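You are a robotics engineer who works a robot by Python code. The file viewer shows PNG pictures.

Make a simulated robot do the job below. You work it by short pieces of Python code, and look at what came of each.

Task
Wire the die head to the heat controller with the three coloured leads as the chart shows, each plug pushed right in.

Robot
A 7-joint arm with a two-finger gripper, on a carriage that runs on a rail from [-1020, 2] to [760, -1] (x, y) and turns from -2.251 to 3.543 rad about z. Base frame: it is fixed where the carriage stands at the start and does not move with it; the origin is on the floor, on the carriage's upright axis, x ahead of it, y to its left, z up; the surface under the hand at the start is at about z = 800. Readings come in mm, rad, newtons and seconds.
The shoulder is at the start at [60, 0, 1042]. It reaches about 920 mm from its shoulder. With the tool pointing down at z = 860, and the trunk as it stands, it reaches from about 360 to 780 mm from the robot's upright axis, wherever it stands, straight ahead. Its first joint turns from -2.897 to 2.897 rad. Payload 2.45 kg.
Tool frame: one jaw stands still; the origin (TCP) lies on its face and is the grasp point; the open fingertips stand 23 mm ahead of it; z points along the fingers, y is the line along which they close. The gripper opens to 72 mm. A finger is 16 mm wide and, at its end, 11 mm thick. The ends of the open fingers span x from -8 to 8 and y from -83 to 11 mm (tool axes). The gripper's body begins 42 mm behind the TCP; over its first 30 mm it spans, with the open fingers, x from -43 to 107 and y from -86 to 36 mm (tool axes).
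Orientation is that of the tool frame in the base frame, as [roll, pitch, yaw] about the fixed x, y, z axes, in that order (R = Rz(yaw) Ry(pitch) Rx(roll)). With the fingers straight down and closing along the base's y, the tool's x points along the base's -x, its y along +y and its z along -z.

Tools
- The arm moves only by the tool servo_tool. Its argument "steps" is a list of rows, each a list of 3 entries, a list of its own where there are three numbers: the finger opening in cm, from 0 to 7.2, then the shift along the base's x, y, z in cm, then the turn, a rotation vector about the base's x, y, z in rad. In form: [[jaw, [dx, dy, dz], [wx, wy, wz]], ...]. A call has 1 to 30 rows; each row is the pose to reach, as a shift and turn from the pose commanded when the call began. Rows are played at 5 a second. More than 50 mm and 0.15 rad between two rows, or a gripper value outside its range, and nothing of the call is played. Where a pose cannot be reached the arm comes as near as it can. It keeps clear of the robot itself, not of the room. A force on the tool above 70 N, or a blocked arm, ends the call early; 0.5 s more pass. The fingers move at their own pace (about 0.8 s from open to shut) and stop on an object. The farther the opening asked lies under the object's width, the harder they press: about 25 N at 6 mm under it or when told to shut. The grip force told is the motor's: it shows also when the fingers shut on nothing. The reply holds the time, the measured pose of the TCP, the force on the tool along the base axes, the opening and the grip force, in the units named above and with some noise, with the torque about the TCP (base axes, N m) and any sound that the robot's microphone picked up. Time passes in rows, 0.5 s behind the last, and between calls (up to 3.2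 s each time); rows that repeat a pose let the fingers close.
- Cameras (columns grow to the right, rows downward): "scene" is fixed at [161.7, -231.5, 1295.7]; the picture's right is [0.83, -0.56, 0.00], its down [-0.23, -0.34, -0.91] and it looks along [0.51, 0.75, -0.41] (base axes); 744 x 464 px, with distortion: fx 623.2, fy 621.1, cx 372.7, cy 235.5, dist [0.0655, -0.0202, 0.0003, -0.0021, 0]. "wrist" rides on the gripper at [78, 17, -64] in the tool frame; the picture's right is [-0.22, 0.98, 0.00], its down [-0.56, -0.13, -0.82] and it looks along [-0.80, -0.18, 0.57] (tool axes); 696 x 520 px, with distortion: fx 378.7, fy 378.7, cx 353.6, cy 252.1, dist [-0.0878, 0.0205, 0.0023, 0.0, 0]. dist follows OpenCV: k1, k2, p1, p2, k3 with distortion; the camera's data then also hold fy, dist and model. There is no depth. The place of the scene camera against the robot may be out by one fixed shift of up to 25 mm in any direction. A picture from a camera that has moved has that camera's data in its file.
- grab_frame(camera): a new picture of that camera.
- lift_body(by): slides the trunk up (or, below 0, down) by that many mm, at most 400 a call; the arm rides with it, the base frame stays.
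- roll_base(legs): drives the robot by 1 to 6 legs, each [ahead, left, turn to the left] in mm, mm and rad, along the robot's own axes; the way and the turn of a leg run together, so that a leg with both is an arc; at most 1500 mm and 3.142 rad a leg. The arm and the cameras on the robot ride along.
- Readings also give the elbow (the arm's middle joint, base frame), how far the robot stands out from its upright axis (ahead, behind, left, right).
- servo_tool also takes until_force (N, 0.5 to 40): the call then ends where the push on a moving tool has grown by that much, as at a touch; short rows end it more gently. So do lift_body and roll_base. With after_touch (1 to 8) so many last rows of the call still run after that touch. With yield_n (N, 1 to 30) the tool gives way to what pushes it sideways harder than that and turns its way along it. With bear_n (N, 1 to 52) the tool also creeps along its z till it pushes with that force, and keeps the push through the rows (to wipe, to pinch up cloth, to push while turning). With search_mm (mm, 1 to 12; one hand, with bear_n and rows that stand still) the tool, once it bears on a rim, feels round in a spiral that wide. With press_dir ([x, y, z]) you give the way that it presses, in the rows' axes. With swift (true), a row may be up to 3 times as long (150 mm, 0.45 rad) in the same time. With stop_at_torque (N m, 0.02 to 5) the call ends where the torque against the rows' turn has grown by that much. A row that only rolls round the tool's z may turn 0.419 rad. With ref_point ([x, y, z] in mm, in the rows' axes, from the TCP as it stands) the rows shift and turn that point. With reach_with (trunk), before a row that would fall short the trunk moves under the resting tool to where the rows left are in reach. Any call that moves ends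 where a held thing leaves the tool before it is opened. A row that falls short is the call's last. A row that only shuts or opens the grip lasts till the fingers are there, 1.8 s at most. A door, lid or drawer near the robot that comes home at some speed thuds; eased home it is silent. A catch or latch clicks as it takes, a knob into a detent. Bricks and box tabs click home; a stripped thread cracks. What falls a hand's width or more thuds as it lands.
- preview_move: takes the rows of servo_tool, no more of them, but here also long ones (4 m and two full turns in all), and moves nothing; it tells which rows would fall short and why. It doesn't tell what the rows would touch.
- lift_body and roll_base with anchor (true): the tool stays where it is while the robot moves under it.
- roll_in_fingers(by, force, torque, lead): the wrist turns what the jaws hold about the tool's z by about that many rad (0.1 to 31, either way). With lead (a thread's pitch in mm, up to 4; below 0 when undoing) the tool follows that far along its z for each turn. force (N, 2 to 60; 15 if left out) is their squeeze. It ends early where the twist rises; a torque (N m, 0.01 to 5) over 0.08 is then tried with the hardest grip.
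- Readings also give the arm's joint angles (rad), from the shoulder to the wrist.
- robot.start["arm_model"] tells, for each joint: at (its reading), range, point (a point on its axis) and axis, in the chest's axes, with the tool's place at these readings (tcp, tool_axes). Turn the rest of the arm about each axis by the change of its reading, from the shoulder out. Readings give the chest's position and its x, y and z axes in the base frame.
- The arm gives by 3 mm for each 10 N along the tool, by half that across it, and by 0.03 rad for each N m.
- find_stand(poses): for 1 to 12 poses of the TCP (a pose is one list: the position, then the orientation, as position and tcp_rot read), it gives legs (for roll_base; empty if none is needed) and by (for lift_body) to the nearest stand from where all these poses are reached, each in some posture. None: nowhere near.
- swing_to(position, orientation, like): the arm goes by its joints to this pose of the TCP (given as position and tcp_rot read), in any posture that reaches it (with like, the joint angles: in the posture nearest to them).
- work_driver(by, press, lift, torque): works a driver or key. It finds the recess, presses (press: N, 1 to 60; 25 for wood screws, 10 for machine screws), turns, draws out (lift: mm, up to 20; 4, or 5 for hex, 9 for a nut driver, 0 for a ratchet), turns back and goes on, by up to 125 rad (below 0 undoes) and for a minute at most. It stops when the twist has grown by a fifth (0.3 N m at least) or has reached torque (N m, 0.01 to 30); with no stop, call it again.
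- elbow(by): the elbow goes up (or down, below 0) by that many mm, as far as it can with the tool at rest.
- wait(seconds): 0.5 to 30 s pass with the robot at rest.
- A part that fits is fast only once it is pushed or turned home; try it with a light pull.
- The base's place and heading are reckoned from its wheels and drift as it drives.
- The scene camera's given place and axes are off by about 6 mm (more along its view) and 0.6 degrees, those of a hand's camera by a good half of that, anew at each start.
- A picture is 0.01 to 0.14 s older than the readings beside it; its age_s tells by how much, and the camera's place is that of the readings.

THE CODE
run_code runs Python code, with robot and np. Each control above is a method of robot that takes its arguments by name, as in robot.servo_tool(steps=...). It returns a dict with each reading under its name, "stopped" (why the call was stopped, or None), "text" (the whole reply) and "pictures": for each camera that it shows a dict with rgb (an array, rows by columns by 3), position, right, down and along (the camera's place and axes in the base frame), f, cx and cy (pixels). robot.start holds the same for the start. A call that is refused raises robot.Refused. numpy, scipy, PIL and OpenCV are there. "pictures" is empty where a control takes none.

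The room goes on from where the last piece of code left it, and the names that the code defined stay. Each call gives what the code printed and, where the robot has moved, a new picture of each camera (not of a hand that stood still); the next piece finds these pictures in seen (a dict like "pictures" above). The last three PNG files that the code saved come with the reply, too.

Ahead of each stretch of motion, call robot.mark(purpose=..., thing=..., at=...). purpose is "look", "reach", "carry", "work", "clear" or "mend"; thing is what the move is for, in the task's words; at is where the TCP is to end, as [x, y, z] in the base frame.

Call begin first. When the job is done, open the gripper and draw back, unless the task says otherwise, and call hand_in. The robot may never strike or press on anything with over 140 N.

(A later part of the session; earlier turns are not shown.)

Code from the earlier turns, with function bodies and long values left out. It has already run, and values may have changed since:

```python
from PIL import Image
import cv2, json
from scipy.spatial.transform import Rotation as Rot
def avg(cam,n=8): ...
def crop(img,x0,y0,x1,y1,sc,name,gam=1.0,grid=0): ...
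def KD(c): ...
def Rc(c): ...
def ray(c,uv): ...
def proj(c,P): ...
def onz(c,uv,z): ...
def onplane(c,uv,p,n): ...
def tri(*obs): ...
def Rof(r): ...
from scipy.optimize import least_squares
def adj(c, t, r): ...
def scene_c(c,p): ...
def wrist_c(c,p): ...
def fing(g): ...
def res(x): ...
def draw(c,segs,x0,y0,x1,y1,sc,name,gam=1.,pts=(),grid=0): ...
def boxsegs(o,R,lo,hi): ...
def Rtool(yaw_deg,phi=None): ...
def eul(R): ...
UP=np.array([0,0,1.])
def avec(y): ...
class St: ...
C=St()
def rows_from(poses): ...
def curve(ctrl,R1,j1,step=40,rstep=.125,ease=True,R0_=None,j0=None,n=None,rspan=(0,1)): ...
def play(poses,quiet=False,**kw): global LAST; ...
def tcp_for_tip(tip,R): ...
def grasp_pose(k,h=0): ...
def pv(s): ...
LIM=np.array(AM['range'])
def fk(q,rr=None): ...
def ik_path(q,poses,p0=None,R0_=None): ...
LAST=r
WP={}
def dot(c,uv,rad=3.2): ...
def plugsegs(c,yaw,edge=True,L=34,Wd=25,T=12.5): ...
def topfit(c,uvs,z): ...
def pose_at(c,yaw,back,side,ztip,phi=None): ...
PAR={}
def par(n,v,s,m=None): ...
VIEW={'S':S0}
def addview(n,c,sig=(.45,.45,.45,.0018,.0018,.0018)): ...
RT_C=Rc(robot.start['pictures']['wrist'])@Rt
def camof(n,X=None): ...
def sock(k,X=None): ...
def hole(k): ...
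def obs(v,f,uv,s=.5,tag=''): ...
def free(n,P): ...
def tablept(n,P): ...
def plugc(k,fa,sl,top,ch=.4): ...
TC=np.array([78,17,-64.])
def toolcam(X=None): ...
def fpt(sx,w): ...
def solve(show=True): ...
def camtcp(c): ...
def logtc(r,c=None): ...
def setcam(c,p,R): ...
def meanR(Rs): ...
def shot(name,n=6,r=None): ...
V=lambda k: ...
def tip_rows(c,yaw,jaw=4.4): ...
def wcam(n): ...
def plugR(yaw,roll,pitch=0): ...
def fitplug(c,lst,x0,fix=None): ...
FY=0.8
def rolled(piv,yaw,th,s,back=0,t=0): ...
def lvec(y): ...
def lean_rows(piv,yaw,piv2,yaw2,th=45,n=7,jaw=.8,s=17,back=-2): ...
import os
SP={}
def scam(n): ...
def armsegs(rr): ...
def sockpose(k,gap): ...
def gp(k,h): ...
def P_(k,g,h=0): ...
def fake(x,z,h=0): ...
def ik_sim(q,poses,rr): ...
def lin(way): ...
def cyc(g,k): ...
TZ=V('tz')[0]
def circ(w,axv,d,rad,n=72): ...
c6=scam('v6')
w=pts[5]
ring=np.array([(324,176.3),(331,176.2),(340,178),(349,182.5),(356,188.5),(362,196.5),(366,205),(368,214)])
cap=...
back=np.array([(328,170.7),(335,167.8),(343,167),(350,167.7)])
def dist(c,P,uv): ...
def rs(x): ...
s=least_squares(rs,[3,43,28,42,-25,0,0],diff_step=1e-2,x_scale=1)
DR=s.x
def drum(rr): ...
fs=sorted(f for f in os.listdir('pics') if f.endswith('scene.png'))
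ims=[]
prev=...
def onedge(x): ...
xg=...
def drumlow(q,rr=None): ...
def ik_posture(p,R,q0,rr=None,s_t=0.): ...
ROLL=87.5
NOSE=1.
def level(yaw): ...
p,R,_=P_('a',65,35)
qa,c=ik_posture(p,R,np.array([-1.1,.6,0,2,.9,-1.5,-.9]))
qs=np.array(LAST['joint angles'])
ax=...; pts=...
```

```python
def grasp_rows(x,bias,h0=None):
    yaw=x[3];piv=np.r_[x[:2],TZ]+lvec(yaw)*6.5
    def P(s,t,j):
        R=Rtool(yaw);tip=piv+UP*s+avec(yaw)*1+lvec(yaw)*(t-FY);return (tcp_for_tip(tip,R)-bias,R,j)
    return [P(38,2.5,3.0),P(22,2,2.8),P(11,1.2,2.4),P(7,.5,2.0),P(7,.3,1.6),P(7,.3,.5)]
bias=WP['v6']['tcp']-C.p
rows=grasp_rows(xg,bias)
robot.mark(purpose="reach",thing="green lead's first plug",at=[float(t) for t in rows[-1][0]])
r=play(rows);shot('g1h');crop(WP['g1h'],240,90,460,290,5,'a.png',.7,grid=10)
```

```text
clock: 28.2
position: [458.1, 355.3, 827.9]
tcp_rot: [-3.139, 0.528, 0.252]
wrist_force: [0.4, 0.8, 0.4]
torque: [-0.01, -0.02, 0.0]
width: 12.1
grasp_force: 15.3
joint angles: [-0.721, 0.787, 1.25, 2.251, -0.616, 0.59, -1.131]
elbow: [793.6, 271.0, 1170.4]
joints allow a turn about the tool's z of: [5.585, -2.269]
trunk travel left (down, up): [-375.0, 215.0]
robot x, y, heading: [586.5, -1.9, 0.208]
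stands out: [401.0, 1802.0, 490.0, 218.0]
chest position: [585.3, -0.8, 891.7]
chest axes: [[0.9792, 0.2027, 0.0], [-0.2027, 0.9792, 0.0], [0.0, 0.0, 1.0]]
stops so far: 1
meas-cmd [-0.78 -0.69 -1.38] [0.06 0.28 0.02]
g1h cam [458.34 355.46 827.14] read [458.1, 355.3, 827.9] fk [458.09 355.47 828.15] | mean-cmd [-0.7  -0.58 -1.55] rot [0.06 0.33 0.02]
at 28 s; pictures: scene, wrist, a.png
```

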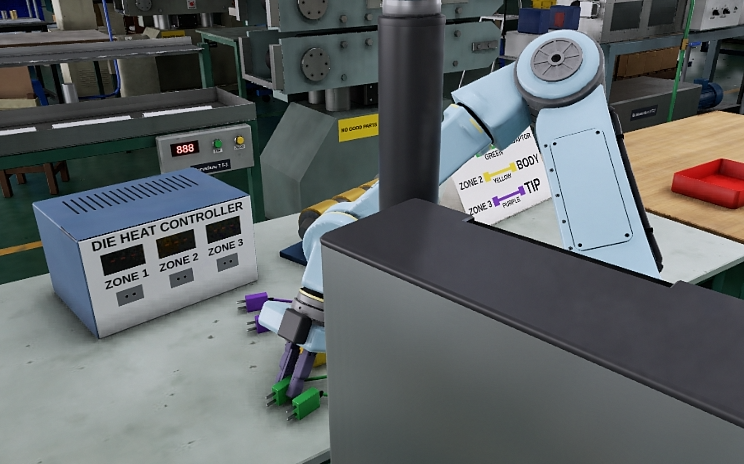

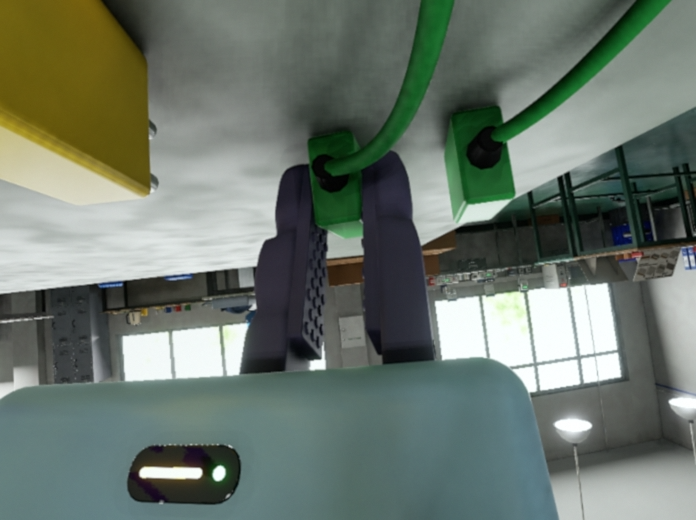

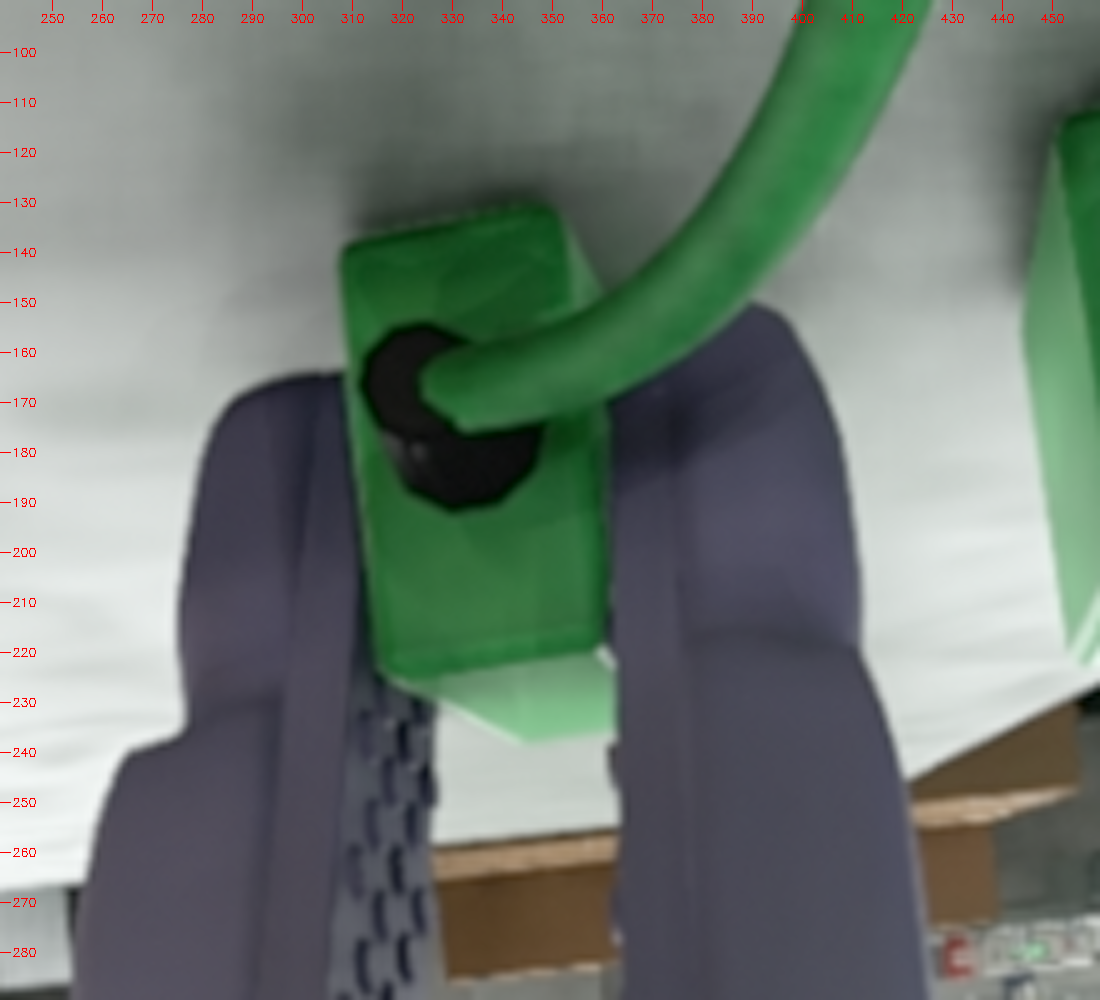

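```python
def tcam(n):
    c=dict(WP[n]);c['position']=TC;c['right'],c['down'],c['along']=RT_C;return wrist_c(c,V('pw'))
# nominal frame N: plug axes (pins, thin, wide) in tool axes
NT=Rtool(0).T   # columns: a, l, up in tool frame
def fit_inhand(n,lst,prior=None,w=(1.5,.7,.7,.7,.7,.7)):
    c=tcam(n);L,Wd,T=V('dim');ch=.4
    loc=np.array([[s[0]*(L/2-ch),s[1]*(T/2-ch),s[2]*(Wd/2-ch)] for s,_ in lst]);uv=np.array([u for _,u in lst],float)
    tip=np.array([0,0,23.]);pr=np.array([-1,-5.7,5,0,0,0.]) if prior is None else prior
    def pose(x): return tip+NT@x[:3],NT@plugR(*x[3:])
    def rs(x):
        o,R=pose(x);return np.r_[(proj(c,o+loc@R.T)-uv).ravel()/.6,(x-pr)/np.array(w)]
    s=least_squares(rs,pr);print('in hand (a,l,up; yaw,roll,pitch)',s.x,'px',np.abs(s.fun[:-6]*.6).max().round(2));return s.x,pose(s.x)
xi,IH=fit_inhand('g1h',[((-1,-1,-1),(307.7,138.3)),((-1,1,-1),(351,129.5)),((-1,-1,1),(315.5,225.5)),((-1,1,1),(361,219)),((1,-1,1),(345,238.3))])
def sockpose(k,gap,ih=None,dl=0,dz=0):
    """TCP pose with the plug's pin tips on the socket's axis, body face 'gap' from the panel"""
    o,Rp=ih or IH;c,y=sock(k)
    Rw=Rot.from_rotvec(lvec(y)*np.radians(NOSE)).as_matrix()@Rot.from_rotvec(-avec(y)*np.radians(ROLL)).as_matrix()@plugR(y,0)
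    R=Rw@Rp.T;L=V('dim')[0]
    mid=c-avec(y)*(gap-10)+lvec(y)*dl+UP*dz      # point 10 mm along the pins
    return mid-R@(o+Rp[:,0]*(L/2+10)),R
HAND=np.array([[x,y,z] for x in(-24,24) for y in(-70,30) for z in(-42,-78)]+[[83,33,-52],[103,37,-66],[109,9,-66],[89,5,-52],[-43,15,-50],[-43,-15,-50],[0,11,23],[8,0,23]]+[[35*np.cos(t),35*np.sin(t),z] for t in np.arange(0,6.28,.5) for z in(-78,-110)])
def report(path,every=1):
    qs=ik_path(np.array(LAST['joint angles']),path)
    for (p,R,_),q in list(zip(path,qs))[::-1][::every][::-1]:
        H=p+HAND@R.T;i=H[:,2].argmin();_,_,pts,_=fk(q)
        print('tip',(p+23*R[:,2]).round(0),'low',H[i].round(0),'wrist',pts[5].round(0),'drum %.0f s %.2f'%drumlow(q),'elbow',pts[3].round(0),q)
p,R=sockpose('a',70,dz=22)
path=curve([C.p,C.p+[0,0,120],[800,420,930],p],R,0.,j0=0.,rspan=(.12,.95),step=42,rstep=.13)
print(len(path),pv(path));report(path)
```

```text
in hand (a,l,up; yaw,roll,pitch) [-3.26 -4.67  5.98  1.06  0.38  0.43] px 0.72
24 every row is in reach
tip [448. 353. 818.] low [455. 355. 814.] wrist [547. 379. 995.] drum 951 s 0.04 elbow [ 795.  264. 1173.] [-0.7   0.78  1.28  2.24 -0.61  0.62 -1.15]
tip [450. 354. 827.] low [457. 355. 823.] wrist [ 549.  379. 1004.] drum 960 s 0.04 elbow [ 799.  258. 1177.] [-0.68  0.77  1.31  2.23 -0.6   0.65 -1.16]
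tip [455. 354. 837.] low [461. 356. 833.] wrist [ 554.  380. 1014.] drum 970 s 0.03 elbow [ 804.  252. 1179.] [-0.65  0.76  1.34  2.22 -0.59  0.69 -1.18]
tip [462. 356. 847.] low [468. 358. 843.] wrist [ 561.  381. 1024.] drum 981 s 0.03 elbow [ 811.  244. 1182.] [-0.61  0.76  1.37  2.21 -0.59  0.73 -1.21]
tip [472. 360. 856.] low [479. 362. 853.] wrist [ 565.  367. 1038.] drum 993 s 0.11 elbow [ 803.  218. 1205.] [-0.57  0.67  1.38  2.24 -0.59  0.68 -1.16]
tip [487. 365. 865.] low [494. 367. 862.] wrist [ 572.  353. 1051.] drum 1004 s 0.19 elbow [ 793.  190. 1227.] [-0.51  0.58  1.4   2.27 -0.59  0.62 -1.12]
tip [505. 372. 873.] low [512. 373. 871.] wrist [ 580.  339. 1061.] drum 1012 s 0.28 elbow [ 780.  160. 1246.] [-0.44  0.49  1.41  2.3  -0.59  0.55 -1.07]
tip [526. 379. 881.] low [526. 368. 878.] wrist [ 590.  326. 1068.] drum 1018 s 0.36 elbow [ 763.  130. 1263.] [-0.35  0.4   1.43  2.33 -0.59  0.48 -1.04]
tip [551. 388. 887.] low [551. 377. 883.] wrist [ 602.  315. 1072.] drum 1021 s 0.45 elbow [ 742.  103. 1277.] [-0.26  0.31  1.44  2.37 -0.59  0.39 -1.  ]
tip [579. 397. 893.] low [578. 387. 888.] wrist [ 615.  305. 1072.] drum 1020 s 0.53 elbow [ 715.   81. 1287.] [-0.18  0.21  1.42  2.4  -0.59  0.28 -0.95]
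tip [609. 408. 897.] low [608. 399. 891.] wrist [ 628.  298. 1068.] drum 1017 s 0.61 elbow [ 684.   68. 1293.] [-0.2   0.12  1.29  2.42 -0.61  0.15 -0.88]
tip [640. 420. 899.] low [639. 411. 893.] wrist [ 643.  294. 1061.] drum 1011 s 0.77 elbow [ 642.   67. 1296.] [-1.45  0.04 -0.08  2.45 -0.79 -0.02 -0.62]
tip [673. 432. 901.] low [671. 424. 894.] wrist [ 658.  292. 1050.] drum 998 s 0.61 elbow [ 617.   78. 1293.] [-2.18  0.1  -0.91  2.47 -0.28 -0.18 -1.05]
tip [705. 445. 902.] low [703. 438. 893.] wrist [ 672.  295. 1036.] drum 985 s 0.62 elbow [ 597.  100. 1287.] [-2.18  0.18 -1.    2.48 -0.16 -0.35 -1.06]
tip [737. 459. 901.] low [735. 453. 892.] wrist [ 686.  300. 1020.] drum 969 s 0.66 elbow [ 578.  130. 1276.] [-2.12  0.28 -1.02  2.48 -0.08 -0.53 -1.  ]
tip [767. 473. 900.] low [765. 468. 890.] wrist [ 700.  309. 1001.] drum 951 s 0.70 elbow [ 562.  165. 1260.] [-2.05  0.39 -1.02  2.47  0.01 -0.69 -0.94]
tip [795. 488. 897.] low [793. 484. 887.] wrist [712. 321. 982.] drum 932 s 0.73 elbow [ 550.  202. 1239.] [-1.98  0.49 -1.01  2.45  0.12 -0.84 -0.87]
tip [820. 502. 895.] low [818. 499. 884.] wrist [723. 335. 962.] drum 912 s 0.74 elbow [ 542.  237. 1215.] [-1.92  0.6  -1.    2.41  0.24 -0.96 -0.8 ]
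tip [842. 516. 891.] low [784. 471. 878.] wrist [733. 351. 942.] drum 892 s 0.75 elbow [ 537.  268. 1189.] [-1.88  0.7  -0.98  2.37  0.36 -1.04 -0.75]
tip [861. 530. 888.] low [888. 393. 867.] wrist [741. 369. 922.] drum 872 s 0.74 elbow [ 532.  295. 1162.] [-1.85  0.79 -0.98  2.31  0.48 -1.1  -0.71]
tip [877. 543. 884.] low [898. 407. 856.] wrist [747. 386. 904.] drum 854 s 0.71 elbow [ 528.  316. 1136.] [-1.83  0.87 -0.97  2.26  0.6  -1.13 -0.68]
tip [890. 555. 881.] low [905. 420. 845.] wrist [753. 404. 888.] drum 837 s 0.69 elbow [ 525.  334. 1111.] [-1.81  0.95 -0.97  2.2   0.7  -1.14 -0.67]
tip [899. 566. 876.] low [914. 431. 840.] wrist [761. 415. 883.] drum 832 s 0.68 elbow [ 532.  342. 1103.] [-1.79  0.97 -0.96  2.15  0.7  -1.12 -0.67]
tip [906. 576. 872.] low [921. 440. 836.] wrist [768. 425. 879.] drum 828 s 0.68 elbow [ 537.  348. 1096.] [-1.76  0.99 -0.96  2.11  0.69 -1.1  -0.68]
at 28 s; pictures: scene, wrist
```

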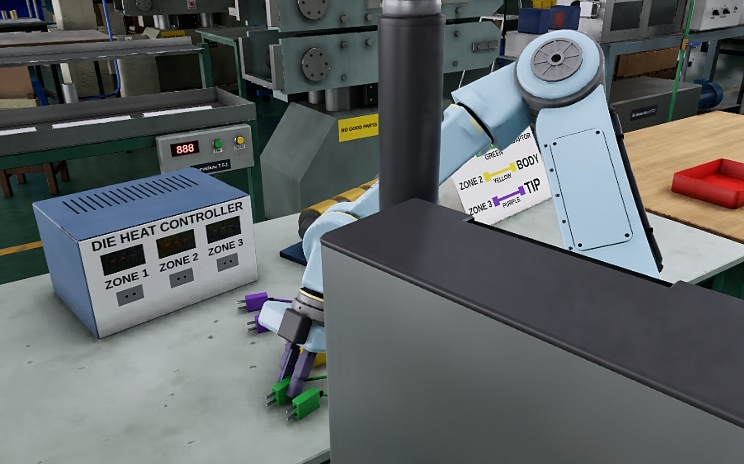

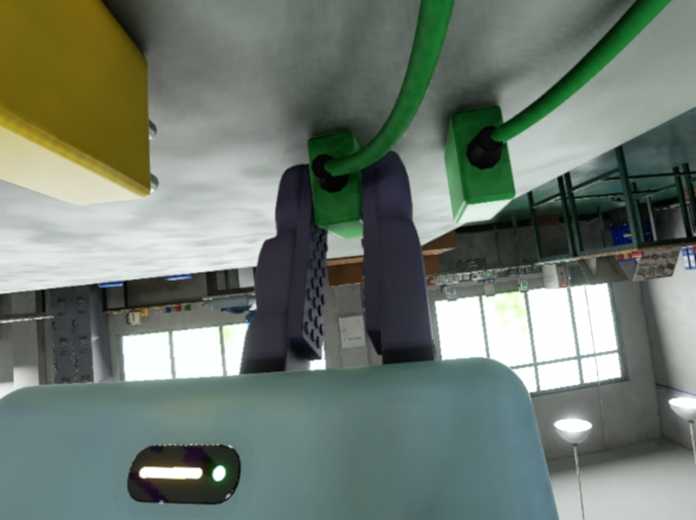

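```python
p,R=sockpose('a',65,dz=22)
path=curve([C.p,C.p+[0,25,110],[640,600,930],p],R,0.,j0=0.,rspan=(.15,.97),step=42,rstep=.13)
print(len(path),pv(path));report(path)
```

```text
24 every row is in reach
tip [448. 355. 817.] low [455. 357. 813.] wrist [547. 381. 994.] drum 950 s 0.04 elbow [ 795.  265. 1172.] [-0.71  0.78  1.27  2.24 -0.61  0.63 -1.15]
tip [449. 358. 825.] low [456. 360. 821.] wrist [ 548.  384. 1003.] drum 959 s 0.04 elbow [ 798.  262. 1174.] [-0.69  0.78  1.3   2.22 -0.61  0.66 -1.17]
tip [452. 363. 835.] low [458. 365. 831.] wrist [ 551.  389. 1012.] drum 968 s 0.03 elbow [ 801.  258. 1175.] [-0.67  0.77  1.32  2.2  -0.6   0.7  -1.19]
tip [455. 370. 844.] low [462. 372. 840.] wrist [ 555.  395. 1021.] drum 978 s 0.03 elbow [ 805.  255. 1176.] [-0.65  0.77  1.34  2.17 -0.6   0.75 -1.22]
tip [461. 379. 853.] low [468. 380. 849.] wrist [ 559.  399. 1032.] drum 988 s 0.04 elbow [ 807.  248. 1181.] [-0.63  0.76  1.35  2.15 -0.6   0.77 -1.23]
tip [470. 391. 862.] low [477. 393. 858.] wrist [ 561.  392. 1045.] drum 999 s 0.13 elbow [ 795.  228. 1202.] [-0.62  0.68  1.34  2.16 -0.61  0.72 -1.17]
tip [482. 406. 869.] low [489. 407. 866.] wrist [ 563.  386. 1056.] drum 1008 s 0.22 elbow [ 781.  208. 1221.] [-0.6   0.6   1.31  2.16 -0.63  0.66 -1.11]
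tip [496. 422. 876.] low [503. 423. 874.] wrist [ 567.  382. 1064.] drum 1014 s 0.31 elbow [ 764.  189. 1238.] [-0.6   0.52  1.26  2.17 -0.65  0.59 -1.05]
tip [513. 440. 883.] low [513. 429. 879.] wrist [ 571.  378. 1069.] drum 1018 s 0.42 elbow [ 744.  172. 1253.] [-0.62  0.44  1.18  2.17 -0.68  0.51 -0.97]
tip [532. 458. 888.] low [532. 448. 883.] wrist [ 576.  376. 1070.] drum 1019 s 0.53 elbow [ 721.  158. 1264.] [-0.68  0.36  1.06  2.18 -0.74  0.42 -0.86]
tip [555. 477. 892.] low [554. 468. 887.] wrist [ 583.  376. 1068.] drum 1017 s 0.66 elbow [ 696.  148. 1272.] [-0.81  0.3   0.86  2.19 -0.85  0.33 -0.69]
tip [579. 496. 895.] low [578. 487. 889.] wrist [ 590.  378. 1062.] drum 1014 s 0.83 elbow [ 668.  145. 1276.] [-1.04  0.25  0.55  2.19 -1.1   0.23 -0.38]
tip [606. 514. 897.] low [604. 506. 890.] wrist [ 599.  381. 1052.] drum 1010 s 0.94 elbow [ 642.  147. 1276.] [-1.33  0.25  0.18  2.2  -1.68  0.18  0.25]
tip [635. 531. 898.] low [633. 524. 890.] wrist [ 610.  385. 1039.] drum 993 s 0.87 elbow [ 652.  159. 1271.] [-1.25  0.28  0.25  2.21 -2.14  0.33  0.64]
tip [664. 546. 898.] low [662. 539. 889.] wrist [ 622.  391. 1024.] drum 976 s 0.81 elbow [ 663.  174. 1265.] [-1.19  0.32  0.28  2.21 -2.37  0.5   0.76]
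tip [695. 559. 897.] low [693. 553. 888.] wrist [ 636.  397. 1007.] drum 957 s 0.76 elbow [ 672.  190. 1257.] [-1.15  0.37  0.28  2.21 -2.52  0.66  0.83]
tip [726. 569. 895.] low [724. 564. 885.] wrist [651. 403. 988.] drum 938 s 0.72 elbow [ 680.  207. 1248.] [-1.14  0.42  0.26  2.21 -2.65  0.82  0.87]
tip [757. 577. 893.] low [755. 573. 883.] wrist [667. 409. 968.] drum 918 s 0.68 elbow [ 687.  224. 1237.] [-1.13  0.47  0.23  2.2  -2.75  0.97  0.9 ]
tip [786. 582. 890.] low [785. 579. 879.] wrist [683. 416. 949.] drum 898 s 0.64 elbow [ 695.  241. 1224.] [-1.12  0.52  0.19  2.19 -2.84  1.11  0.91]
tip [815. 585. 887.] low [845. 448. 870.] wrist [700. 421. 930.] drum 878 s 0.60 elbow [ 702.  257. 1212.] [-1.11  0.57  0.15  2.17 -2.91  1.23  0.93]
tip [842. 586. 883.] low [866. 449. 859.] wrist [717. 426. 911.] drum 860 s 0.57 elbow [ 709.  271. 1199.] [-1.11  0.62  0.11  2.15 -2.97  1.34  0.94]
tip [866. 585. 880.] low [884. 449. 848.] wrist [733. 430. 895.] drum 843 s 0.54 elbow [ 715.  284. 1186.] [-1.1   0.67  0.07  2.13 -3.02  1.44  0.95]
tip [887. 583. 876.] low [902. 447. 840.] wrist [749. 432. 883.] drum 831 s 0.52 elbow [ 722.  292. 1177.] [-1.09  0.7   0.04  2.11 -3.06  1.5   0.97]
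tip [904. 581. 872.] low [919. 445. 836.] wrist [767. 430. 879.] drum 827 s 0.50 elbow [ 732.  293. 1173.] [-1.06  0.71  0.03  2.1  -3.09  1.49  0.99]
at 28 s; pictures: scene, wrist
```

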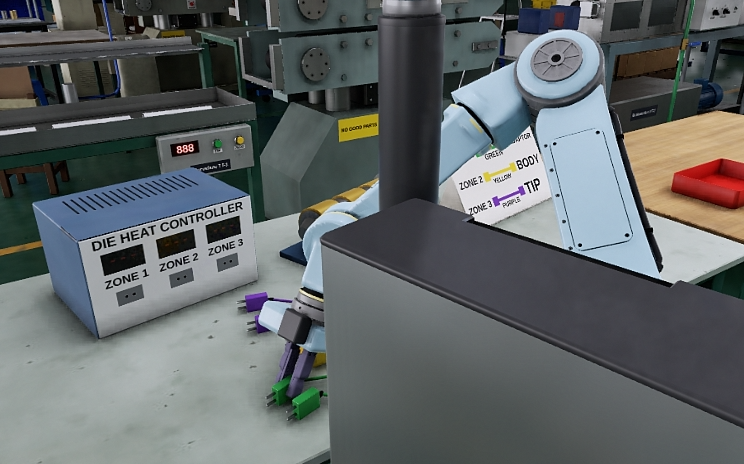

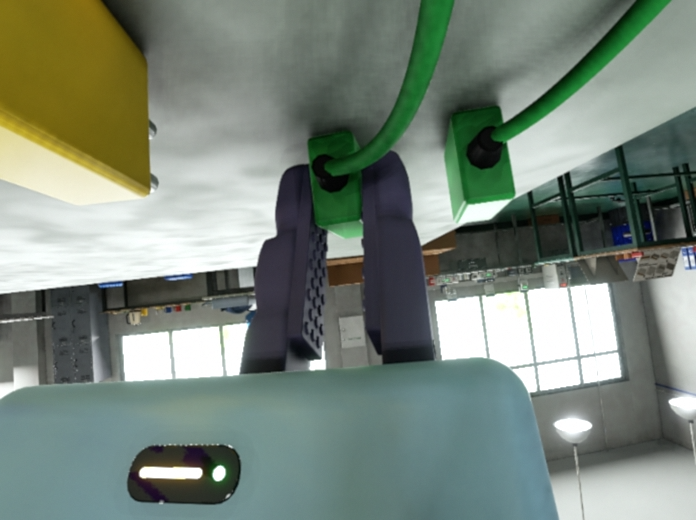

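```python
def jreport(q0,q1,n=10):
    for u in np.linspace(0,1,n+1):
        q=q0+(q1-q0)*u;pp,RR,pts,ax=fk(q);H=pp+HAND@RR.T;i=H[:,2].argmin()
        print(round(u,1),'tip',(pp+23*RR[:,2]).round(0),'pins',(pp+RR@(IH[0]+IH[1][:,0]*31)).round(0),'low',H[i].round(0),'drum %.0f'%drumlow(q)[0],'elbow',pts[3].round(0))
lift=curve([C.p,C.p+[0,0,50],C.p+[30,0,85]],C.R,0.,j0=0.)
q0=ik_path(np.array(LAST['joint angles']),lift)[-1]
p,R=sockpose('a',85,dz=45);qa,c=ik_posture(p,R,np.array([-1.1,.6,0,2,.9,-1.5,-.9]),s_t=.12);print(q0,qa,c);jreport(q0,qa)
p2,R2=sockpose('a',0);q=ik_path(qa,[(p2,R2,0)])[0];print(q,drumlow(q))
```

```text
[-0.48  0.72  1.52  2.17 -0.55  0.89 -1.29] [-0.78  0.67  0.35  2.15  0.91 -1.57 -1.43] 1.3171896901934503e-25
0.0 tip [478. 353. 894.] pins [450. 350. 900.] low [484. 355. 890.] drum 1029 elbow [ 828.  211. 1196.]
0.1 tip [470. 392. 882.] pins [442. 392. 891.] low [476. 393. 878.] drum 1004 elbow [ 824.  217. 1194.]
0.2 tip [474. 436. 871.] pins [448. 439. 882.] low [480. 436. 866.] drum 980 elbow [ 819.  223. 1193.]
0.3 tip [494. 482. 859.] pins [469. 489. 872.] low [619. 419. 844.] drum 957 elbow [ 815.  228. 1191.]
0.4 tip [530. 527. 849.] pins [506. 536. 862.] low [642. 444. 826.] drum 937 elbow [ 811.  233. 1190.]
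0.5 tip [581. 565. 840.] pins [559. 577. 853.] low [677. 465. 812.] drum 918 elbow [ 807.  238. 1189.]
0.6 tip [644. 592. 836.] pins [623. 606. 849.] low [722. 479. 804.] drum 902 elbow [ 803.  242. 1188.]
0.7 tip [714. 605. 838.] pins [695. 622. 850.] low [775. 482. 803.] drum 888 elbow [ 800.  245. 1187.]
0.8 tip [786. 603. 849.] pins [768. 623. 858.] low [830. 474. 812.] drum 877 elbow [ 796.  248. 1187.]
0.9 tip [853. 588. 868.] pins [837. 610. 875.] low [882. 454. 831.] drum 865 elbow [ 792.  250. 1187.]
1.0 tip [910. 562. 895.] pins [896. 586. 900.] low [925. 426. 859.] drum 856 elbow [ 788.  253. 1187.]
[-0.9   0.86  0.36  1.9   0.97 -1.56 -1.53] (np.float64(813.3027488398138), np.float64(0.0339674950918233))
at 28 s; pictures: none, as the robot has not moved
```

```python
from math import comb
def bez(ctrl,t):
    m=len(ctrl)-1;return sum(comb(m,i)*t**i*(1-t)**(m-i)*np.array(ctrl[i],float) for i in range(m+1))
def Ryr(y,ro): return Rot.from_rotvec(-avec(y)*np.radians(ro)).as_matrix()@Rtool(y)
def sm(t,a,b): 
    u=np.clip((t-a)/(b-a),0,1);return .6*u+.4*(3*u*u-2*u**3)
def yrpath(ctrl,y0,r0,y1,r1,Ra,Rb,ys,rs_,j0,j1,step=42,rstep=.135,js=(0,1)):
    E0=Rot.from_matrix(Ra@Ryr(y0,r0).T).as_rotvec();E1=Rot.from_matrix(Rb@Ryr(y1,r1).T).as_rotvec()
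    T=np.linspace(0,1,401)
    Ps=np.array([bez(ctrl,t) for t in T]);Rs=[Rot.from_rotvec(E0*(1-t)+E1*t).as_matrix()@Ryr(y0+(y1-y0)*sm(t,*ys),r0+(r1-r0)*sm(t,*rs_)) for t in T]
    RR=Rot.from_matrix(np.array(Rs));d=np.maximum(np.linalg.norm(np.diff(Ps,axis=0),axis=1)/step,(RR[1:]*RR[:-1].inv()).magnitude()/rstep)
    s=np.r_[0,np.cumsum(d)];n=int(np.ceil(s[-1]+1.3));u=np.r_[.4,1.15+np.arange(n-3)*(s[-1]-2.3)/(n-4),s[-1]-.4,s[-1]]
    idx=np.clip(np.searchsorted(s,u-1e-9),0,400);idx[-1]=400
    return [(Ps[i],Rs[i],j0+(j1-j0)*sm(T[i],*js)) for i in idx]
p,R=sockpose('a',65,dz=22);ya=sock('a')[1];qn=np.array(LAST['joint angles'])
for c2 in([700,480,930],[700,540,930],[760,500,930]):
  for ys,rs_ in[((.15,.97),(.15,.97)),((.1,.8),(.3,1)),((.1,.7),(.4,1)),((.3,1),(.15,.85)),((.2,1),(.3,1))]:
    path=yrpath([C.p,C.p+[0,15,110],c2,p],194.35,0,ya,ROLL,C.R,R,ys,rs_,0,0)
    qs=np.array(ik_path(qn,path));print(c2,ys,rs_,len(path),'end',qs[-1],'maxstep',np.abs(np.diff(qs,axis=0)).max().round(2),'minJ2',qs[:,1].min().round(2),'elbow',fk(qs[-1])[2][3].round(0))
```

```text
[700, 480, 930] (0.15, 0.97) (0.15, 0.97) 19 end [-0.96  0.72  0.16  2.1   0.92 -1.54 -1.34] maxstep 0.27 minJ2 0.2 elbow [ 757.  286. 1172.]
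[700, 480, 930] (0.1, 0.8) (0.3, 1) 21 end [-1.66  0.89 -0.78  2.1   0.77 -1.17 -0.84] maxstep 0.72 minJ2 0.14 elbow [ 574.  338. 1126.]
[700, 480, 930] (0.1, 0.7) (0.4, 1) 22 end [-1.96  1.52 -1.49  2.1   0.28 -0.89  0.15] maxstep 0.8 minJ2 0.15 elbow [447. 368. 909.]
[700, 480, 930] (0.3, 1) (0.15, 0.85) 20 end [-0.72  0.77  0.48  2.1   0.94 -1.65 -1.49] maxstep 0.23 minJ2 0.31 elbow [ 816.  268. 1158.]
[700, 480, 930] (0.2, 1) (0.3, 1) 20 end [-1.04  0.72  0.05  2.1   0.91 -1.5  -1.3 ] maxstep 0.33 minJ2 0.23 elbow [ 737.  292. 1173.]
[700, 540, 930] (0.15, 0.97) (0.15, 0.97) 19 end [-1.08  0.71  0.    2.1   0.91 -1.48 -1.27] maxstep 0.29 minJ2 0.23 elbow [ 727.  294. 1173.]
[700, 540, 930] (0.1, 0.8) (0.3, 1) 21 end [-1.81  1.05 -1.03  2.1   0.66 -1.05 -0.61] maxstep 0.66 minJ2 0.19 elbow [ 520.  352. 1078.]
[700, 540, 930] (0.1, 0.7) (0.4, 1) 22 end [-1.97  1.55 -1.52  2.1   0.26 -0.88  0.2 ] maxstep 0.74 minJ2 0.2 elbow [447. 368. 898.]
[700, 540, 930] (0.3, 1) (0.15, 0.85) 20 end [-0.78  0.75  0.39  2.1   0.93 -1.62 -1.45] maxstep 0.23 minJ2 0.35 elbow [ 800.  273. 1163.]
[700, 540, 930] (0.2, 1) (0.3, 1) 20 end [-1.18  0.72 -0.13  2.1   0.9  -1.43 -1.22] maxstep 0.33 minJ2 0.27 elbow [ 704.  301. 1172.]
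[760, 500, 930] (0.15, 0.97) (0.15, 0.97) 19 end [-0.94  0.72  0.19  2.1   0.92 -1.55 -1.35] maxstep 0.25 minJ2 0.23 elbow [ 761.  284. 1171.]
[760, 500, 930] (0.1, 0.8) (0.3, 1) 20 end [-1.59  0.85 -0.68  2.1   0.8  -1.21 -0.91] maxstep 0.65 minJ2 0.17 elbow [ 595.  332. 1139.]
[760, 500, 930] (0.1, 0.7) (0.4, 1) 22 end [-1.95  1.41 -1.4   2.1   0.38 -0.9  -0.04] maxstep 0.82 minJ2 0.17 elbow [454. 367. 951.]
[760, 500, 930] (0.3, 1) (0.15, 0.85) 20 end [-0.69  0.79  0.51  2.1   0.94 -1.67 -1.5 ] maxstep 0.23 minJ2 0.36 elbow [ 824.  265. 1155.]
[760, 500, 930] (0.2, 1) (0.3, 1) 20 end [-1.02  0.72  0.07  2.1   0.91 -1.5  -1.31] maxstep 0.29 minJ2 0.28 elbow [ 740.  290. 1173.]
at 28 s; pictures: none, as the robot has not moved
```

```python
def fine(path,k=4):
    o=[];a=(C.p,C.R)
    for b in path: o+=curve([a[0],b[0]],b[1],0,R0_=a[1],j0=0,n=k,ease=False);a=b
    return o
path=yrpath([C.p,C.p+[0,15,110],[700,540,930],p],194.35,0,ya,ROLL,C.R,R,(.25,1),(.15,.88),0,0)
ends=[ik_path(qn+d,fine(path))[-1] for d in[np.zeros(7),np.array([.05,0,-.05,0,0,0,0]),np.array([-.05,0,.05,0,0,0,0])]]
print(np.array(ends));report(path,2);txt=pv(path);print(txt)
if all(e[5]<-1 for e in ends) and txt.startswith('every'):
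    robot.mark(purpose="carry",thing="green lead's first plug to the adaptor socket",at=[float(t) for t in p])
    r=play(path);shot('a1');crop(WP['a1'],200,60,520,330,4,'a.png',.8,grid=10);print(drumlow(np.array(r['joint angles'])))
```

```text
[[-0.86  0.74  0.29  2.1   0.93 -1.58 -1.4 ]
 [-0.85  0.74  0.3   2.1   0.93 -1.59 -1.4 ]
 [-0.86  0.74  0.29  2.1   0.93 -1.58 -1.4 ]]
tip [463. 369. 851.] low [470. 371. 847.] wrist [ 562.  395. 1028.] drum 985 s 0.02 elbow [ 812.  248. 1178.] [-0.62  0.77  1.36  2.17 -0.6   0.78 -1.24]
tip [503. 405. 878.] low [510. 407. 874.] wrist [ 611.  381. 1050.] drum 1005 s 0.09 elbow [ 841.  200. 1195.] [-0.42  0.71  1.45  2.21 -0.63  0.6  -1.27]
tip [541. 435. 890.] low [541. 426. 885.] wrist [ 645.  359. 1049.] drum 1001 s 0.20 elbow [ 833.  156. 1223.] [-0.29  0.6   1.42  2.28 -0.63  0.29 -1.14]
tip [582. 464. 897.] low [581. 456. 891.] wrist [ 666.  339. 1036.] drum 987 s 0.35 elbow [ 782.  129. 1257.] [-0.3   0.42  1.21  2.35 -0.56 -0.11 -1.  ]
tip [626. 490. 902.] low [738. 405. 890.] wrist [ 677.  329. 1016.] drum 967 s 0.34 elbow [ 730.  132. 1271.] [-0.56  0.3   0.81  2.4  -0.24 -0.47 -1.09]
tip [674. 515. 903.] low [769. 413. 884.] wrist [684. 330. 990.] drum 941 s 0.23 elbow [ 724.  157. 1264.] [-0.74  0.34  0.59  2.43  0.16 -0.81 -1.27]
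tip [725. 537. 902.] low [802. 421. 875.] wrist [691. 343. 959.] drum 912 s 0.18 elbow [ 733.  193. 1246.] [-0.82  0.43  0.48  2.41  0.46 -1.14 -1.35]
tip [783. 557. 897.] low [839. 431. 865.] wrist [705. 369. 924.] drum 877 s 0.18 elbow [ 747.  233. 1218.] [-0.87  0.56  0.4   2.34  0.7  -1.44 -1.36]
tip [858. 574. 885.] low [887. 441. 849.] wrist [738. 409. 891.] drum 844 s 0.17 elbow [ 766.  268. 1184.] [-0.88  0.68  0.32  2.19  0.88 -1.6  -1.37]
tip [904. 581. 872.] low [919. 445. 836.] wrist [767. 430. 879.] drum 832 s 0.15 elbow [ 780.  279. 1168.] [-0.86  0.74  0.29  2.1   0.93 -1.58 -1.4 ]
every row is in reach
clock: 32.7
position: [889.3, 564.0, 872.1]
tcp_rot: [-1.6, 0.021, -0.737]
wrist_force: [-1.1, 0.5, 0.0]
torque: [0.03, 0.01, 0.05]
width: 12.1
grasp_force: 15.7
joint angles: [-0.867, 0.738, 0.278, 2.098, 0.927, -1.585, -1.389]
elbow: [775.0, 278.9, 1167.4]
joints allow a turn about the tool's z of: [5.934, -2.443]
trunk travel left (down, up): [-375.0, 215.0]
robot x, y, heading: [586.4, -1.9, 0.208]
stands out: [436.0, 1802.0, 512.0, 218.0]
chest position: [586.1, -1.5, 893.7]
chest axes: [[0.9792, 0.2027, 0.0], [-0.2027, 0.9792, 0.0001], [0.0, -0.0001, 1.0]]
stops so far: 1
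meas-cmd [ 0.52  0.25 -0.94] [ 0.15 -0.04  0.12]
a1 cam [888.49 562.91 872.41] read [889.3, 564.0, 872.1] fk [889.6  563.19 874.08] | mean-cmd [ 0.35 -0.39 -0.18] rot [ 0.16 -0.04  0.16]
(np.float64(832.8937230964685), np.float64(0.1525659395709048))
at 33 s; pictures: scene, wrist, a.png
```

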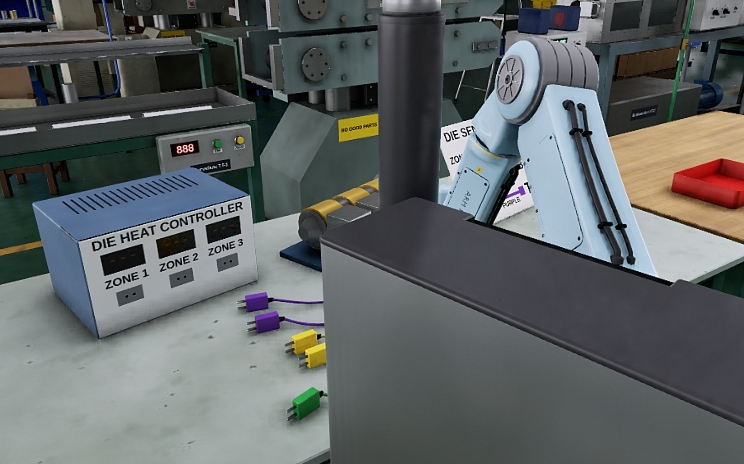

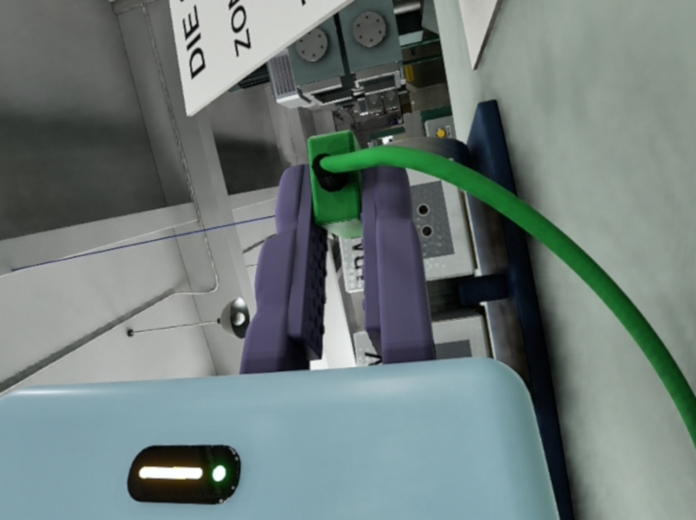

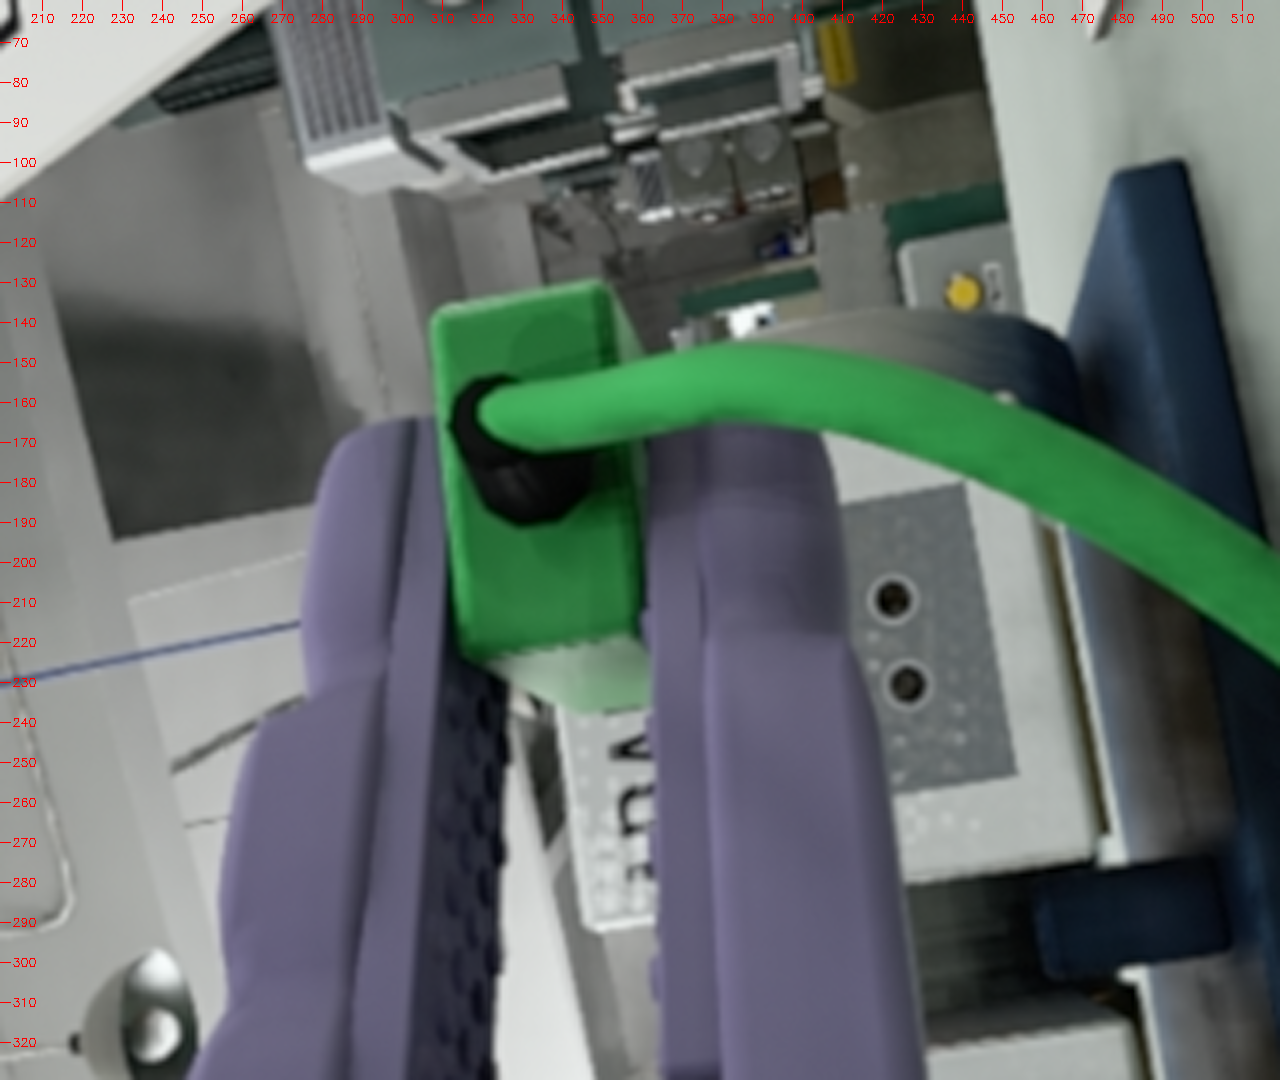

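```python
def subcorner(c,uv,win=4):
    g=c['f32'].mean(2).astype(np.float32);q=np.array([[uv]],np.float32)
    return cv2.cornerSubPix(g,q,(win,win),(-1,-1),(3,40,.01))[0,0].astype(float)
par('plate',[37.3,23],1.5);par('face',[57,-17,44],3)
def platec(k,su,sz):
    def f(X):
        c,y=sock(k,X);return c+avec(y-90)*su*X['plate'][0]/2+UP*sz*X['plate'][1]/2
    return f
def facec(k,su,top):
    def f(X):
        c,y=sock(k,X);return c+avec(y-90)*su*X['face'][0]/2+UP*X['face'][2 if top else 1]
    return f
def Xnow(): return {k:v[0] for k,v in PAR.items()}
def autoobs(n,items,tag=''):
    c=camof(n);X=Xnow()
    for it in items:
        if it[0]=='h':
            f=hole(it[1]);uv=np.array(it[2]) if len(it)>2 else proj(c,f(X));d=np.linalg.norm(f(X)-c['position']);u2=dot(VIEW[n],uv,max(2.4,2.6*379/d));s=.3
        else:
            f=(platec if it[0]=='p' else facec)(*it[1:4]);uv=np.array(it[4]) if len(it)>4 else proj(c,f(X));u2=subcorner(VIEW[n],uv) if it[0]=='p' else uv;s=.45 if it[0]=='p' else .8
        print(n,it[:4] if it[0]!='h' else it[:2],'pred',proj(c,f(X)),'meas',u2);obs(n,f,u2,s,str(it[:2]))
for n in('v3','v4','v5','a1'): addview(n,WP[n])
autoobs('v3',[('h','z2a'),('h','z2b'),('h','z3b')])
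autoobs('v4',[('h','z3a'),('h','z3b'),('p','z3',1,1),('p','z3',1,-1),('p','z3',-1,1),('p','z3',-1,-1)])
autoobs('v5',[('h','z3a'),('h','z3b'),('h','z2a'),('h','z2b'),('p','z3',1,1),('p','z3',1,-1),('p','z2',1,-1),('p','z2',-1,-1),('p','z2',-1,1)])
autoobs('v1',[('p','t',1,1,(210.5,214.3)),('p','t',1,-1,(213.3,185.7)),('p','t',-1,-1,(260.5,175.3)),('p','t',-1,1,(259.2,204.5)),('p','a',1,1,(44,247.5)),('p','a',-1,-1,(83.5,215)),('p','z3',1,1),('p','z3',-1,-1)])
autoobs('a1',[('h','ab',(422.5,209)),('h','aa',(426.3,230.7)),('p','a',1,-1,(441,180)),('p','a',-1,-1,(454,252.7))])
solve()
```

```text
v3 ('h', 'z2a') pred [284.17 305.99] meas [283.44 307.04]
v3 ('h', 'z2b') pred [271.4  305.46] meas [270.7  306.58]
v3 ('h', 'z3b') pred [130.63 299.06] meas [129.76 300.46]
v4 ('h', 'z3a') pred [183.08 321.55] meas [181.57 323.71]
v4 ('h', 'z3b') pred [158.48 321.82] meas [156.99 323.94]
v4 ('p', 'z3', 1, 1) pred [124.88 353.6 ] meas [121.79 356.15]
v4 ('p', 'z3', 1, -1) pred [126.62 291.57] meas [123.75 292.92]
v4 ('p', 'z3', -1, 1) pred [209.6 347.3] meas [208.3  349.27]
v4 ('p', 'z3', -1, -1) pred [208.84 295.78] meas [207.42 297.18]
v5 ('h', 'z3a') pred [172.33 168.9 ] meas [172.92 169.26]
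v5 ('h', 'z3b') pred [152.46 155.17] meas [153.26 155.59]
v5 ('h', 'z2a') pred [276.99 240.93] meas [277.29 241.48]
v5 ('h', 'z2b') pred [265.71 233.2 ] meas [266.07 233.63]
v5 ('p', 'z3', 1, 1) pred [109.38 158.33] meas [109.56 157.78]
v5 ('p', 'z3', 1, -1) pred [143.8  116.24] meas [144.42 115.61]
v5 ('p', 'z2', 1, -1) pred [263.82 207.84] meas [263.67 207.96]
v5 ('p', 'z2', -1, -1) pred [300.49 235.77] meas [300.66 236.15]
v5 ('p', 'z2', -1, 1) pred [278.28 263.11] meas [278.39 263.43]
v1 ('p', 't', 1, 1) pred [210.36 213.63] meas [209.21 215.23]
v1 ('p', 't', 1, -1) pred [213.23 185.33] meas [213.27 185.9 ]
v1 ('p', 't', -1, -1) pred [259.9  175.18] meas [260.47 175.58]
v1 ('p', 't', -1, 1) pred [258.51 204.16] meas [259.01 204.63]
v1 ('p', 'a', 1, 1) pred [ 44.29 247.81] meas [ 44.58 248.13]
v1 ('p', 'a', -1, -1) pred [ 83.96 214.83] meas [ 84.39 215.29]
v1 ('p', 'z3', 1, 1) pred [497.52 232.95] meas [497.11 232.71]
v1 ('p', 'z3', -1, -1) pred [533.93 205.96] meas [533.68 205.69]
a1 ('h', 'ab') pred [422.5  209.36] meas [422.74 209.35]
a1 ('h', 'aa') pred [426.23 230.79] meas [426.6  230.76]
a1 ('p', 'a', 1, -1) pred [440.73 180.07] meas [441.02 178.84]
a1 ('p', 'a', -1, -1) pred [453.91 252.81] meas [453.99 253.27]
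pw [-2.58 -0.86 -0.49 -0.13 -0.18 -0.13] +- [0.36 0.42 0.48 0.09 0.13 0.09]
ps [11.63 -2.06 18.69  0.1  -0.14 -0.42] +- [3.92 5.26 5.52 0.28 0.29 0.18]
ctl [415.28 649.26 854.96   7.4   80.24] +- [0.92 0.68 0.42 0.17 0.31]
die [799.16 631.11 854.72  17.25  79.88] +- [0.45 1.05 0.51 0.19 0.26]
hs [11.06] +- [0.09]
tz [800.87] +- [0.62]
dim [33.65 24.15 12.98] +- [0.29 0.27 0.17]
fg [ 1.07  7.68 23.08] +- [0.22 0.15 0.43]
v_W0 [-1.41  0.08  0.51  0.05 -0.01 -0.31] +- [2.07 2.91 0.98 0.11 0.1  0.26]
v_v1 [-0.3   0.31  0.38  0.12  0.04 -0.02] +- [0.42 0.41 0.42 0.09 0.08 0.08]
v_v2 [ 0.29 -0.14 -0.19 -0.03 -0.03 -0.01] +- [0.31 0.36 0.32 0.09 0.07 0.08]
pl_p1 [501.63 555.97 170.16] +- [0.64 0.54 0.43]
pl_p2 [494.82 516.7  170.22] +- [0.62 0.47 0.39]
plate [37.98 23.2 ] +- [0.19 0.15]
face [ 57. -17.  44.] +- [3. 3. 3.]
v_v3 [ 0.01 -0.07 -0.18 -0.02 -0.02  0.01] +- [0.32 0.38 0.32 0.1  0.08 0.09]
v_v4 [-0.25 -0.14 -0.37 -0.04 -0.04  0.05] +- [0.36 0.4  0.34 0.1  0.09 0.09]
v_v5 [ 0.31  0.    0.16  0.04 -0.06 -0.03] +- [0.32 0.38 0.36 0.09 0.08 0.09]
v_a1 [-0.05  0.05  0.07  0.02  0.    0.01] +- [0.43 0.44 0.41 0.1  0.1  0.1 ]
S rms 0.37 
v1 rms 0.38 [("('p', 't')", (np.float64(0.7), np.float64(-1.2)))]
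v2 rms 0.29 
W0 rms 0.39 
T rms 0.31 
v3 rms 0.02 
v4 rms 0.25 
v5 rms 0.21 
a1 rms 0.24
at 33 s; pictures: none, as the robot has not moved
```

```python
from scipy.spatial import ConvexHull
from scipy.ndimage import map_coordinates
import itertools
def plugverts(d):
    L,Wd,T,ch=d;h=np.array([L,T,Wd])/2;o=[]
    for s in itertools.product((-1,1),repeat=3):
        for i in range(3):
            v=h-ch;v[i]=h[i];o.append(v*s)
    return np.array(o)
def colscore(rgb,col):
    R,G,B=rgb[...,0],rgb[...,1],rgb[...,2];m=rgb.max(-1)+8
    return {'g':(G-np.maximum(R,B))/m,'y':(np.minimum(R,G)-B)/m,'p':(B-G)/m}[col]
THR={'g':.2,'y':.35,'p':.38}
def edgepts(c,col,o,R,d,rng=3.5):
    P=o+plugverts(d)@R.T;q=proj(c,P);hv=ConvexHull(q).vertices;img=c['f32'];out=[];cen=q.mean(0)
    for i,j in zip(hv,np.roll(hv,-1)):
        ln=np.linalg.norm(q[j]-q[i])
        if ln<9: continue
        for t in np.linspace(0,1,int(ln/2.5)+2)[1:-1]:
            if min(t,1-t)*ln<2: continue
            m=proj(c,P[i]*(1-t)+P[j]*t);e=(q[j]-q[i])/ln;n=np.array([e[1],-e[0]]);n*=np.sign(n@(m-cen))
            s=np.arange(-rng-2.5,rng+2.51,.25);xy=m+s[:,None]*n
            if xy.min()<1 or xy[:,0].max()>img.shape[1]-2 or xy[:,1].max()>img.shape[0]-2: continue
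            pr=np.stack([map_coordinates(img[...,k],[xy[:,1],xy[:,0]],order=1) for k in range(3)],1);sc=colscore(pr,col)
            ins=sc>THR[col]
            if not ins[:4].all() or ins[-4:].any(): continue
            k=np.where(ins)[0].max()
            if k<9 or k>len(s)-11: continue
            a,b=pr[k-9],pr[k+10]
            if b.max()<38 and colscore(b,'p')<.15 and col!='x' and b.max()<a.max()*.5: continue   # boot
            f=((pr[k-9:k+11]-a)@(b-a))/((b-a)@(b-a));kk=np.where(f>=.5)[0]
            if not len(kk) or kk[0]==0: continue
            kk=kk[0];se=s[k-9+kk-1]+.25*(.5-f[kk-1])/(f[kk]-f[kk-1])
            out.append((i,j,t,n,m+se*n))
    return out
def edgeres(c,o,R,d,E):
    P=o+plugverts(d)@R.T;I,J,T=[np.array([e[k] for e in E]) for k in range(3)]
    q=proj(c,P[I]*(1-T[:,None])+P[J]*T[:,None]).reshape(-1,2)
    return np.sum((q-np.array([e[4] for e in E]))*np.array([e[3] for e in E]),1)
TZ=V('tz')[0]
views=['v1','v2','v3','v4','v5'];cams={n:camof(n) for n in views}
z=np.r_[33.7,24.2,13,.8,*V('pl_p2'),TZ,np.zeros(15)]
def p2pose(z): return np.r_[z[4:6],z[7]+z[1]/2],plugR(z[6],0)
for it in range(3):
    Es={n:edgepts(cams[n],'p',p2pose(z)[0]+z[8+3*i:11+3*i],p2pose(z)[1],z[:4]) for i,n in enumerate(views)}
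    f=lambda z:np.concatenate([edgeres(cams[n],p2pose(z)[0]+z[8+3*i:11+3*i],p2pose(z)[1],z[:4],Es[n])/.6 for i,n in enumerate(views)]+[z[8:]/.25,[(z[7]-TZ)/.6]])
    s=least_squares(f,z,loss='cauchy');z=s.x
print(z,[len(e) for e in Es.values()],np.median(np.abs(s.fun))*.6)
def showfit(c,o,R,d,E,name,sc=7,pins=True,extra=()):
    q=proj(c,o+plugverts(d)@R.T);x0,y0=np.maximum(q.min(0)-25,0).astype(int);x1,y1=(q.max(0)+25).astype(int)
    a=crop(c,x0,y0,x1,y1,sc,None,.8);T=lambda u:(int((u[0]-x0+.5)*sc),int((u[1]-y0+.5)*sc))
    hv=ConvexHull(q).vertices
    for i,j in zip(hv,np.roll(hv,-1)): cv2.line(a,T(q[i]),T(q[j]),(255,0,0),1,cv2.LINE_AA)
    for e in E: cv2.circle(a,T(e[4]),2,(0,255,255),-1)
    if pins:
        for s_ in(-5.53,5.53): cv2.circle(a,T(proj(c,o+R@[d[0]/2+PINL,0,s_])),5,(255,0,255),1,cv2.LINE_AA)
    for P in extra: cv2.drawMarker(a,T(proj(c,P)),(255,255,0),cv2.MARKER_CROSS,12,1)
    if name: Image.fromarray(a).save(name)
    return a
PINL=14
showfit(cams['v5'],p2pose(z)[0]+z[20:23],p2pose(z)[1],z[:4],Es['v5'],'a.png',6);showfit(cams['v1'],p2pose(z)[0]+z[8:11],p2pose(z)[1],z[:4],Es['v1'],'b.png',8)
DIM=z[:4].copy()
```

```text
[ 34.38  24.5   12.52   1.01 494.51 516.77 169.86 800.21  -0.01   0.05   0.32  -0.1    0.01  -0.2   -0.01   0.55  -0.16   0.06  -0.03  -0.04   1.21  -0.34
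   0.12] [61, 71, 99, 86, 90] 0.20335161051155973
at 33 s; pictures: a.png, b.png
```

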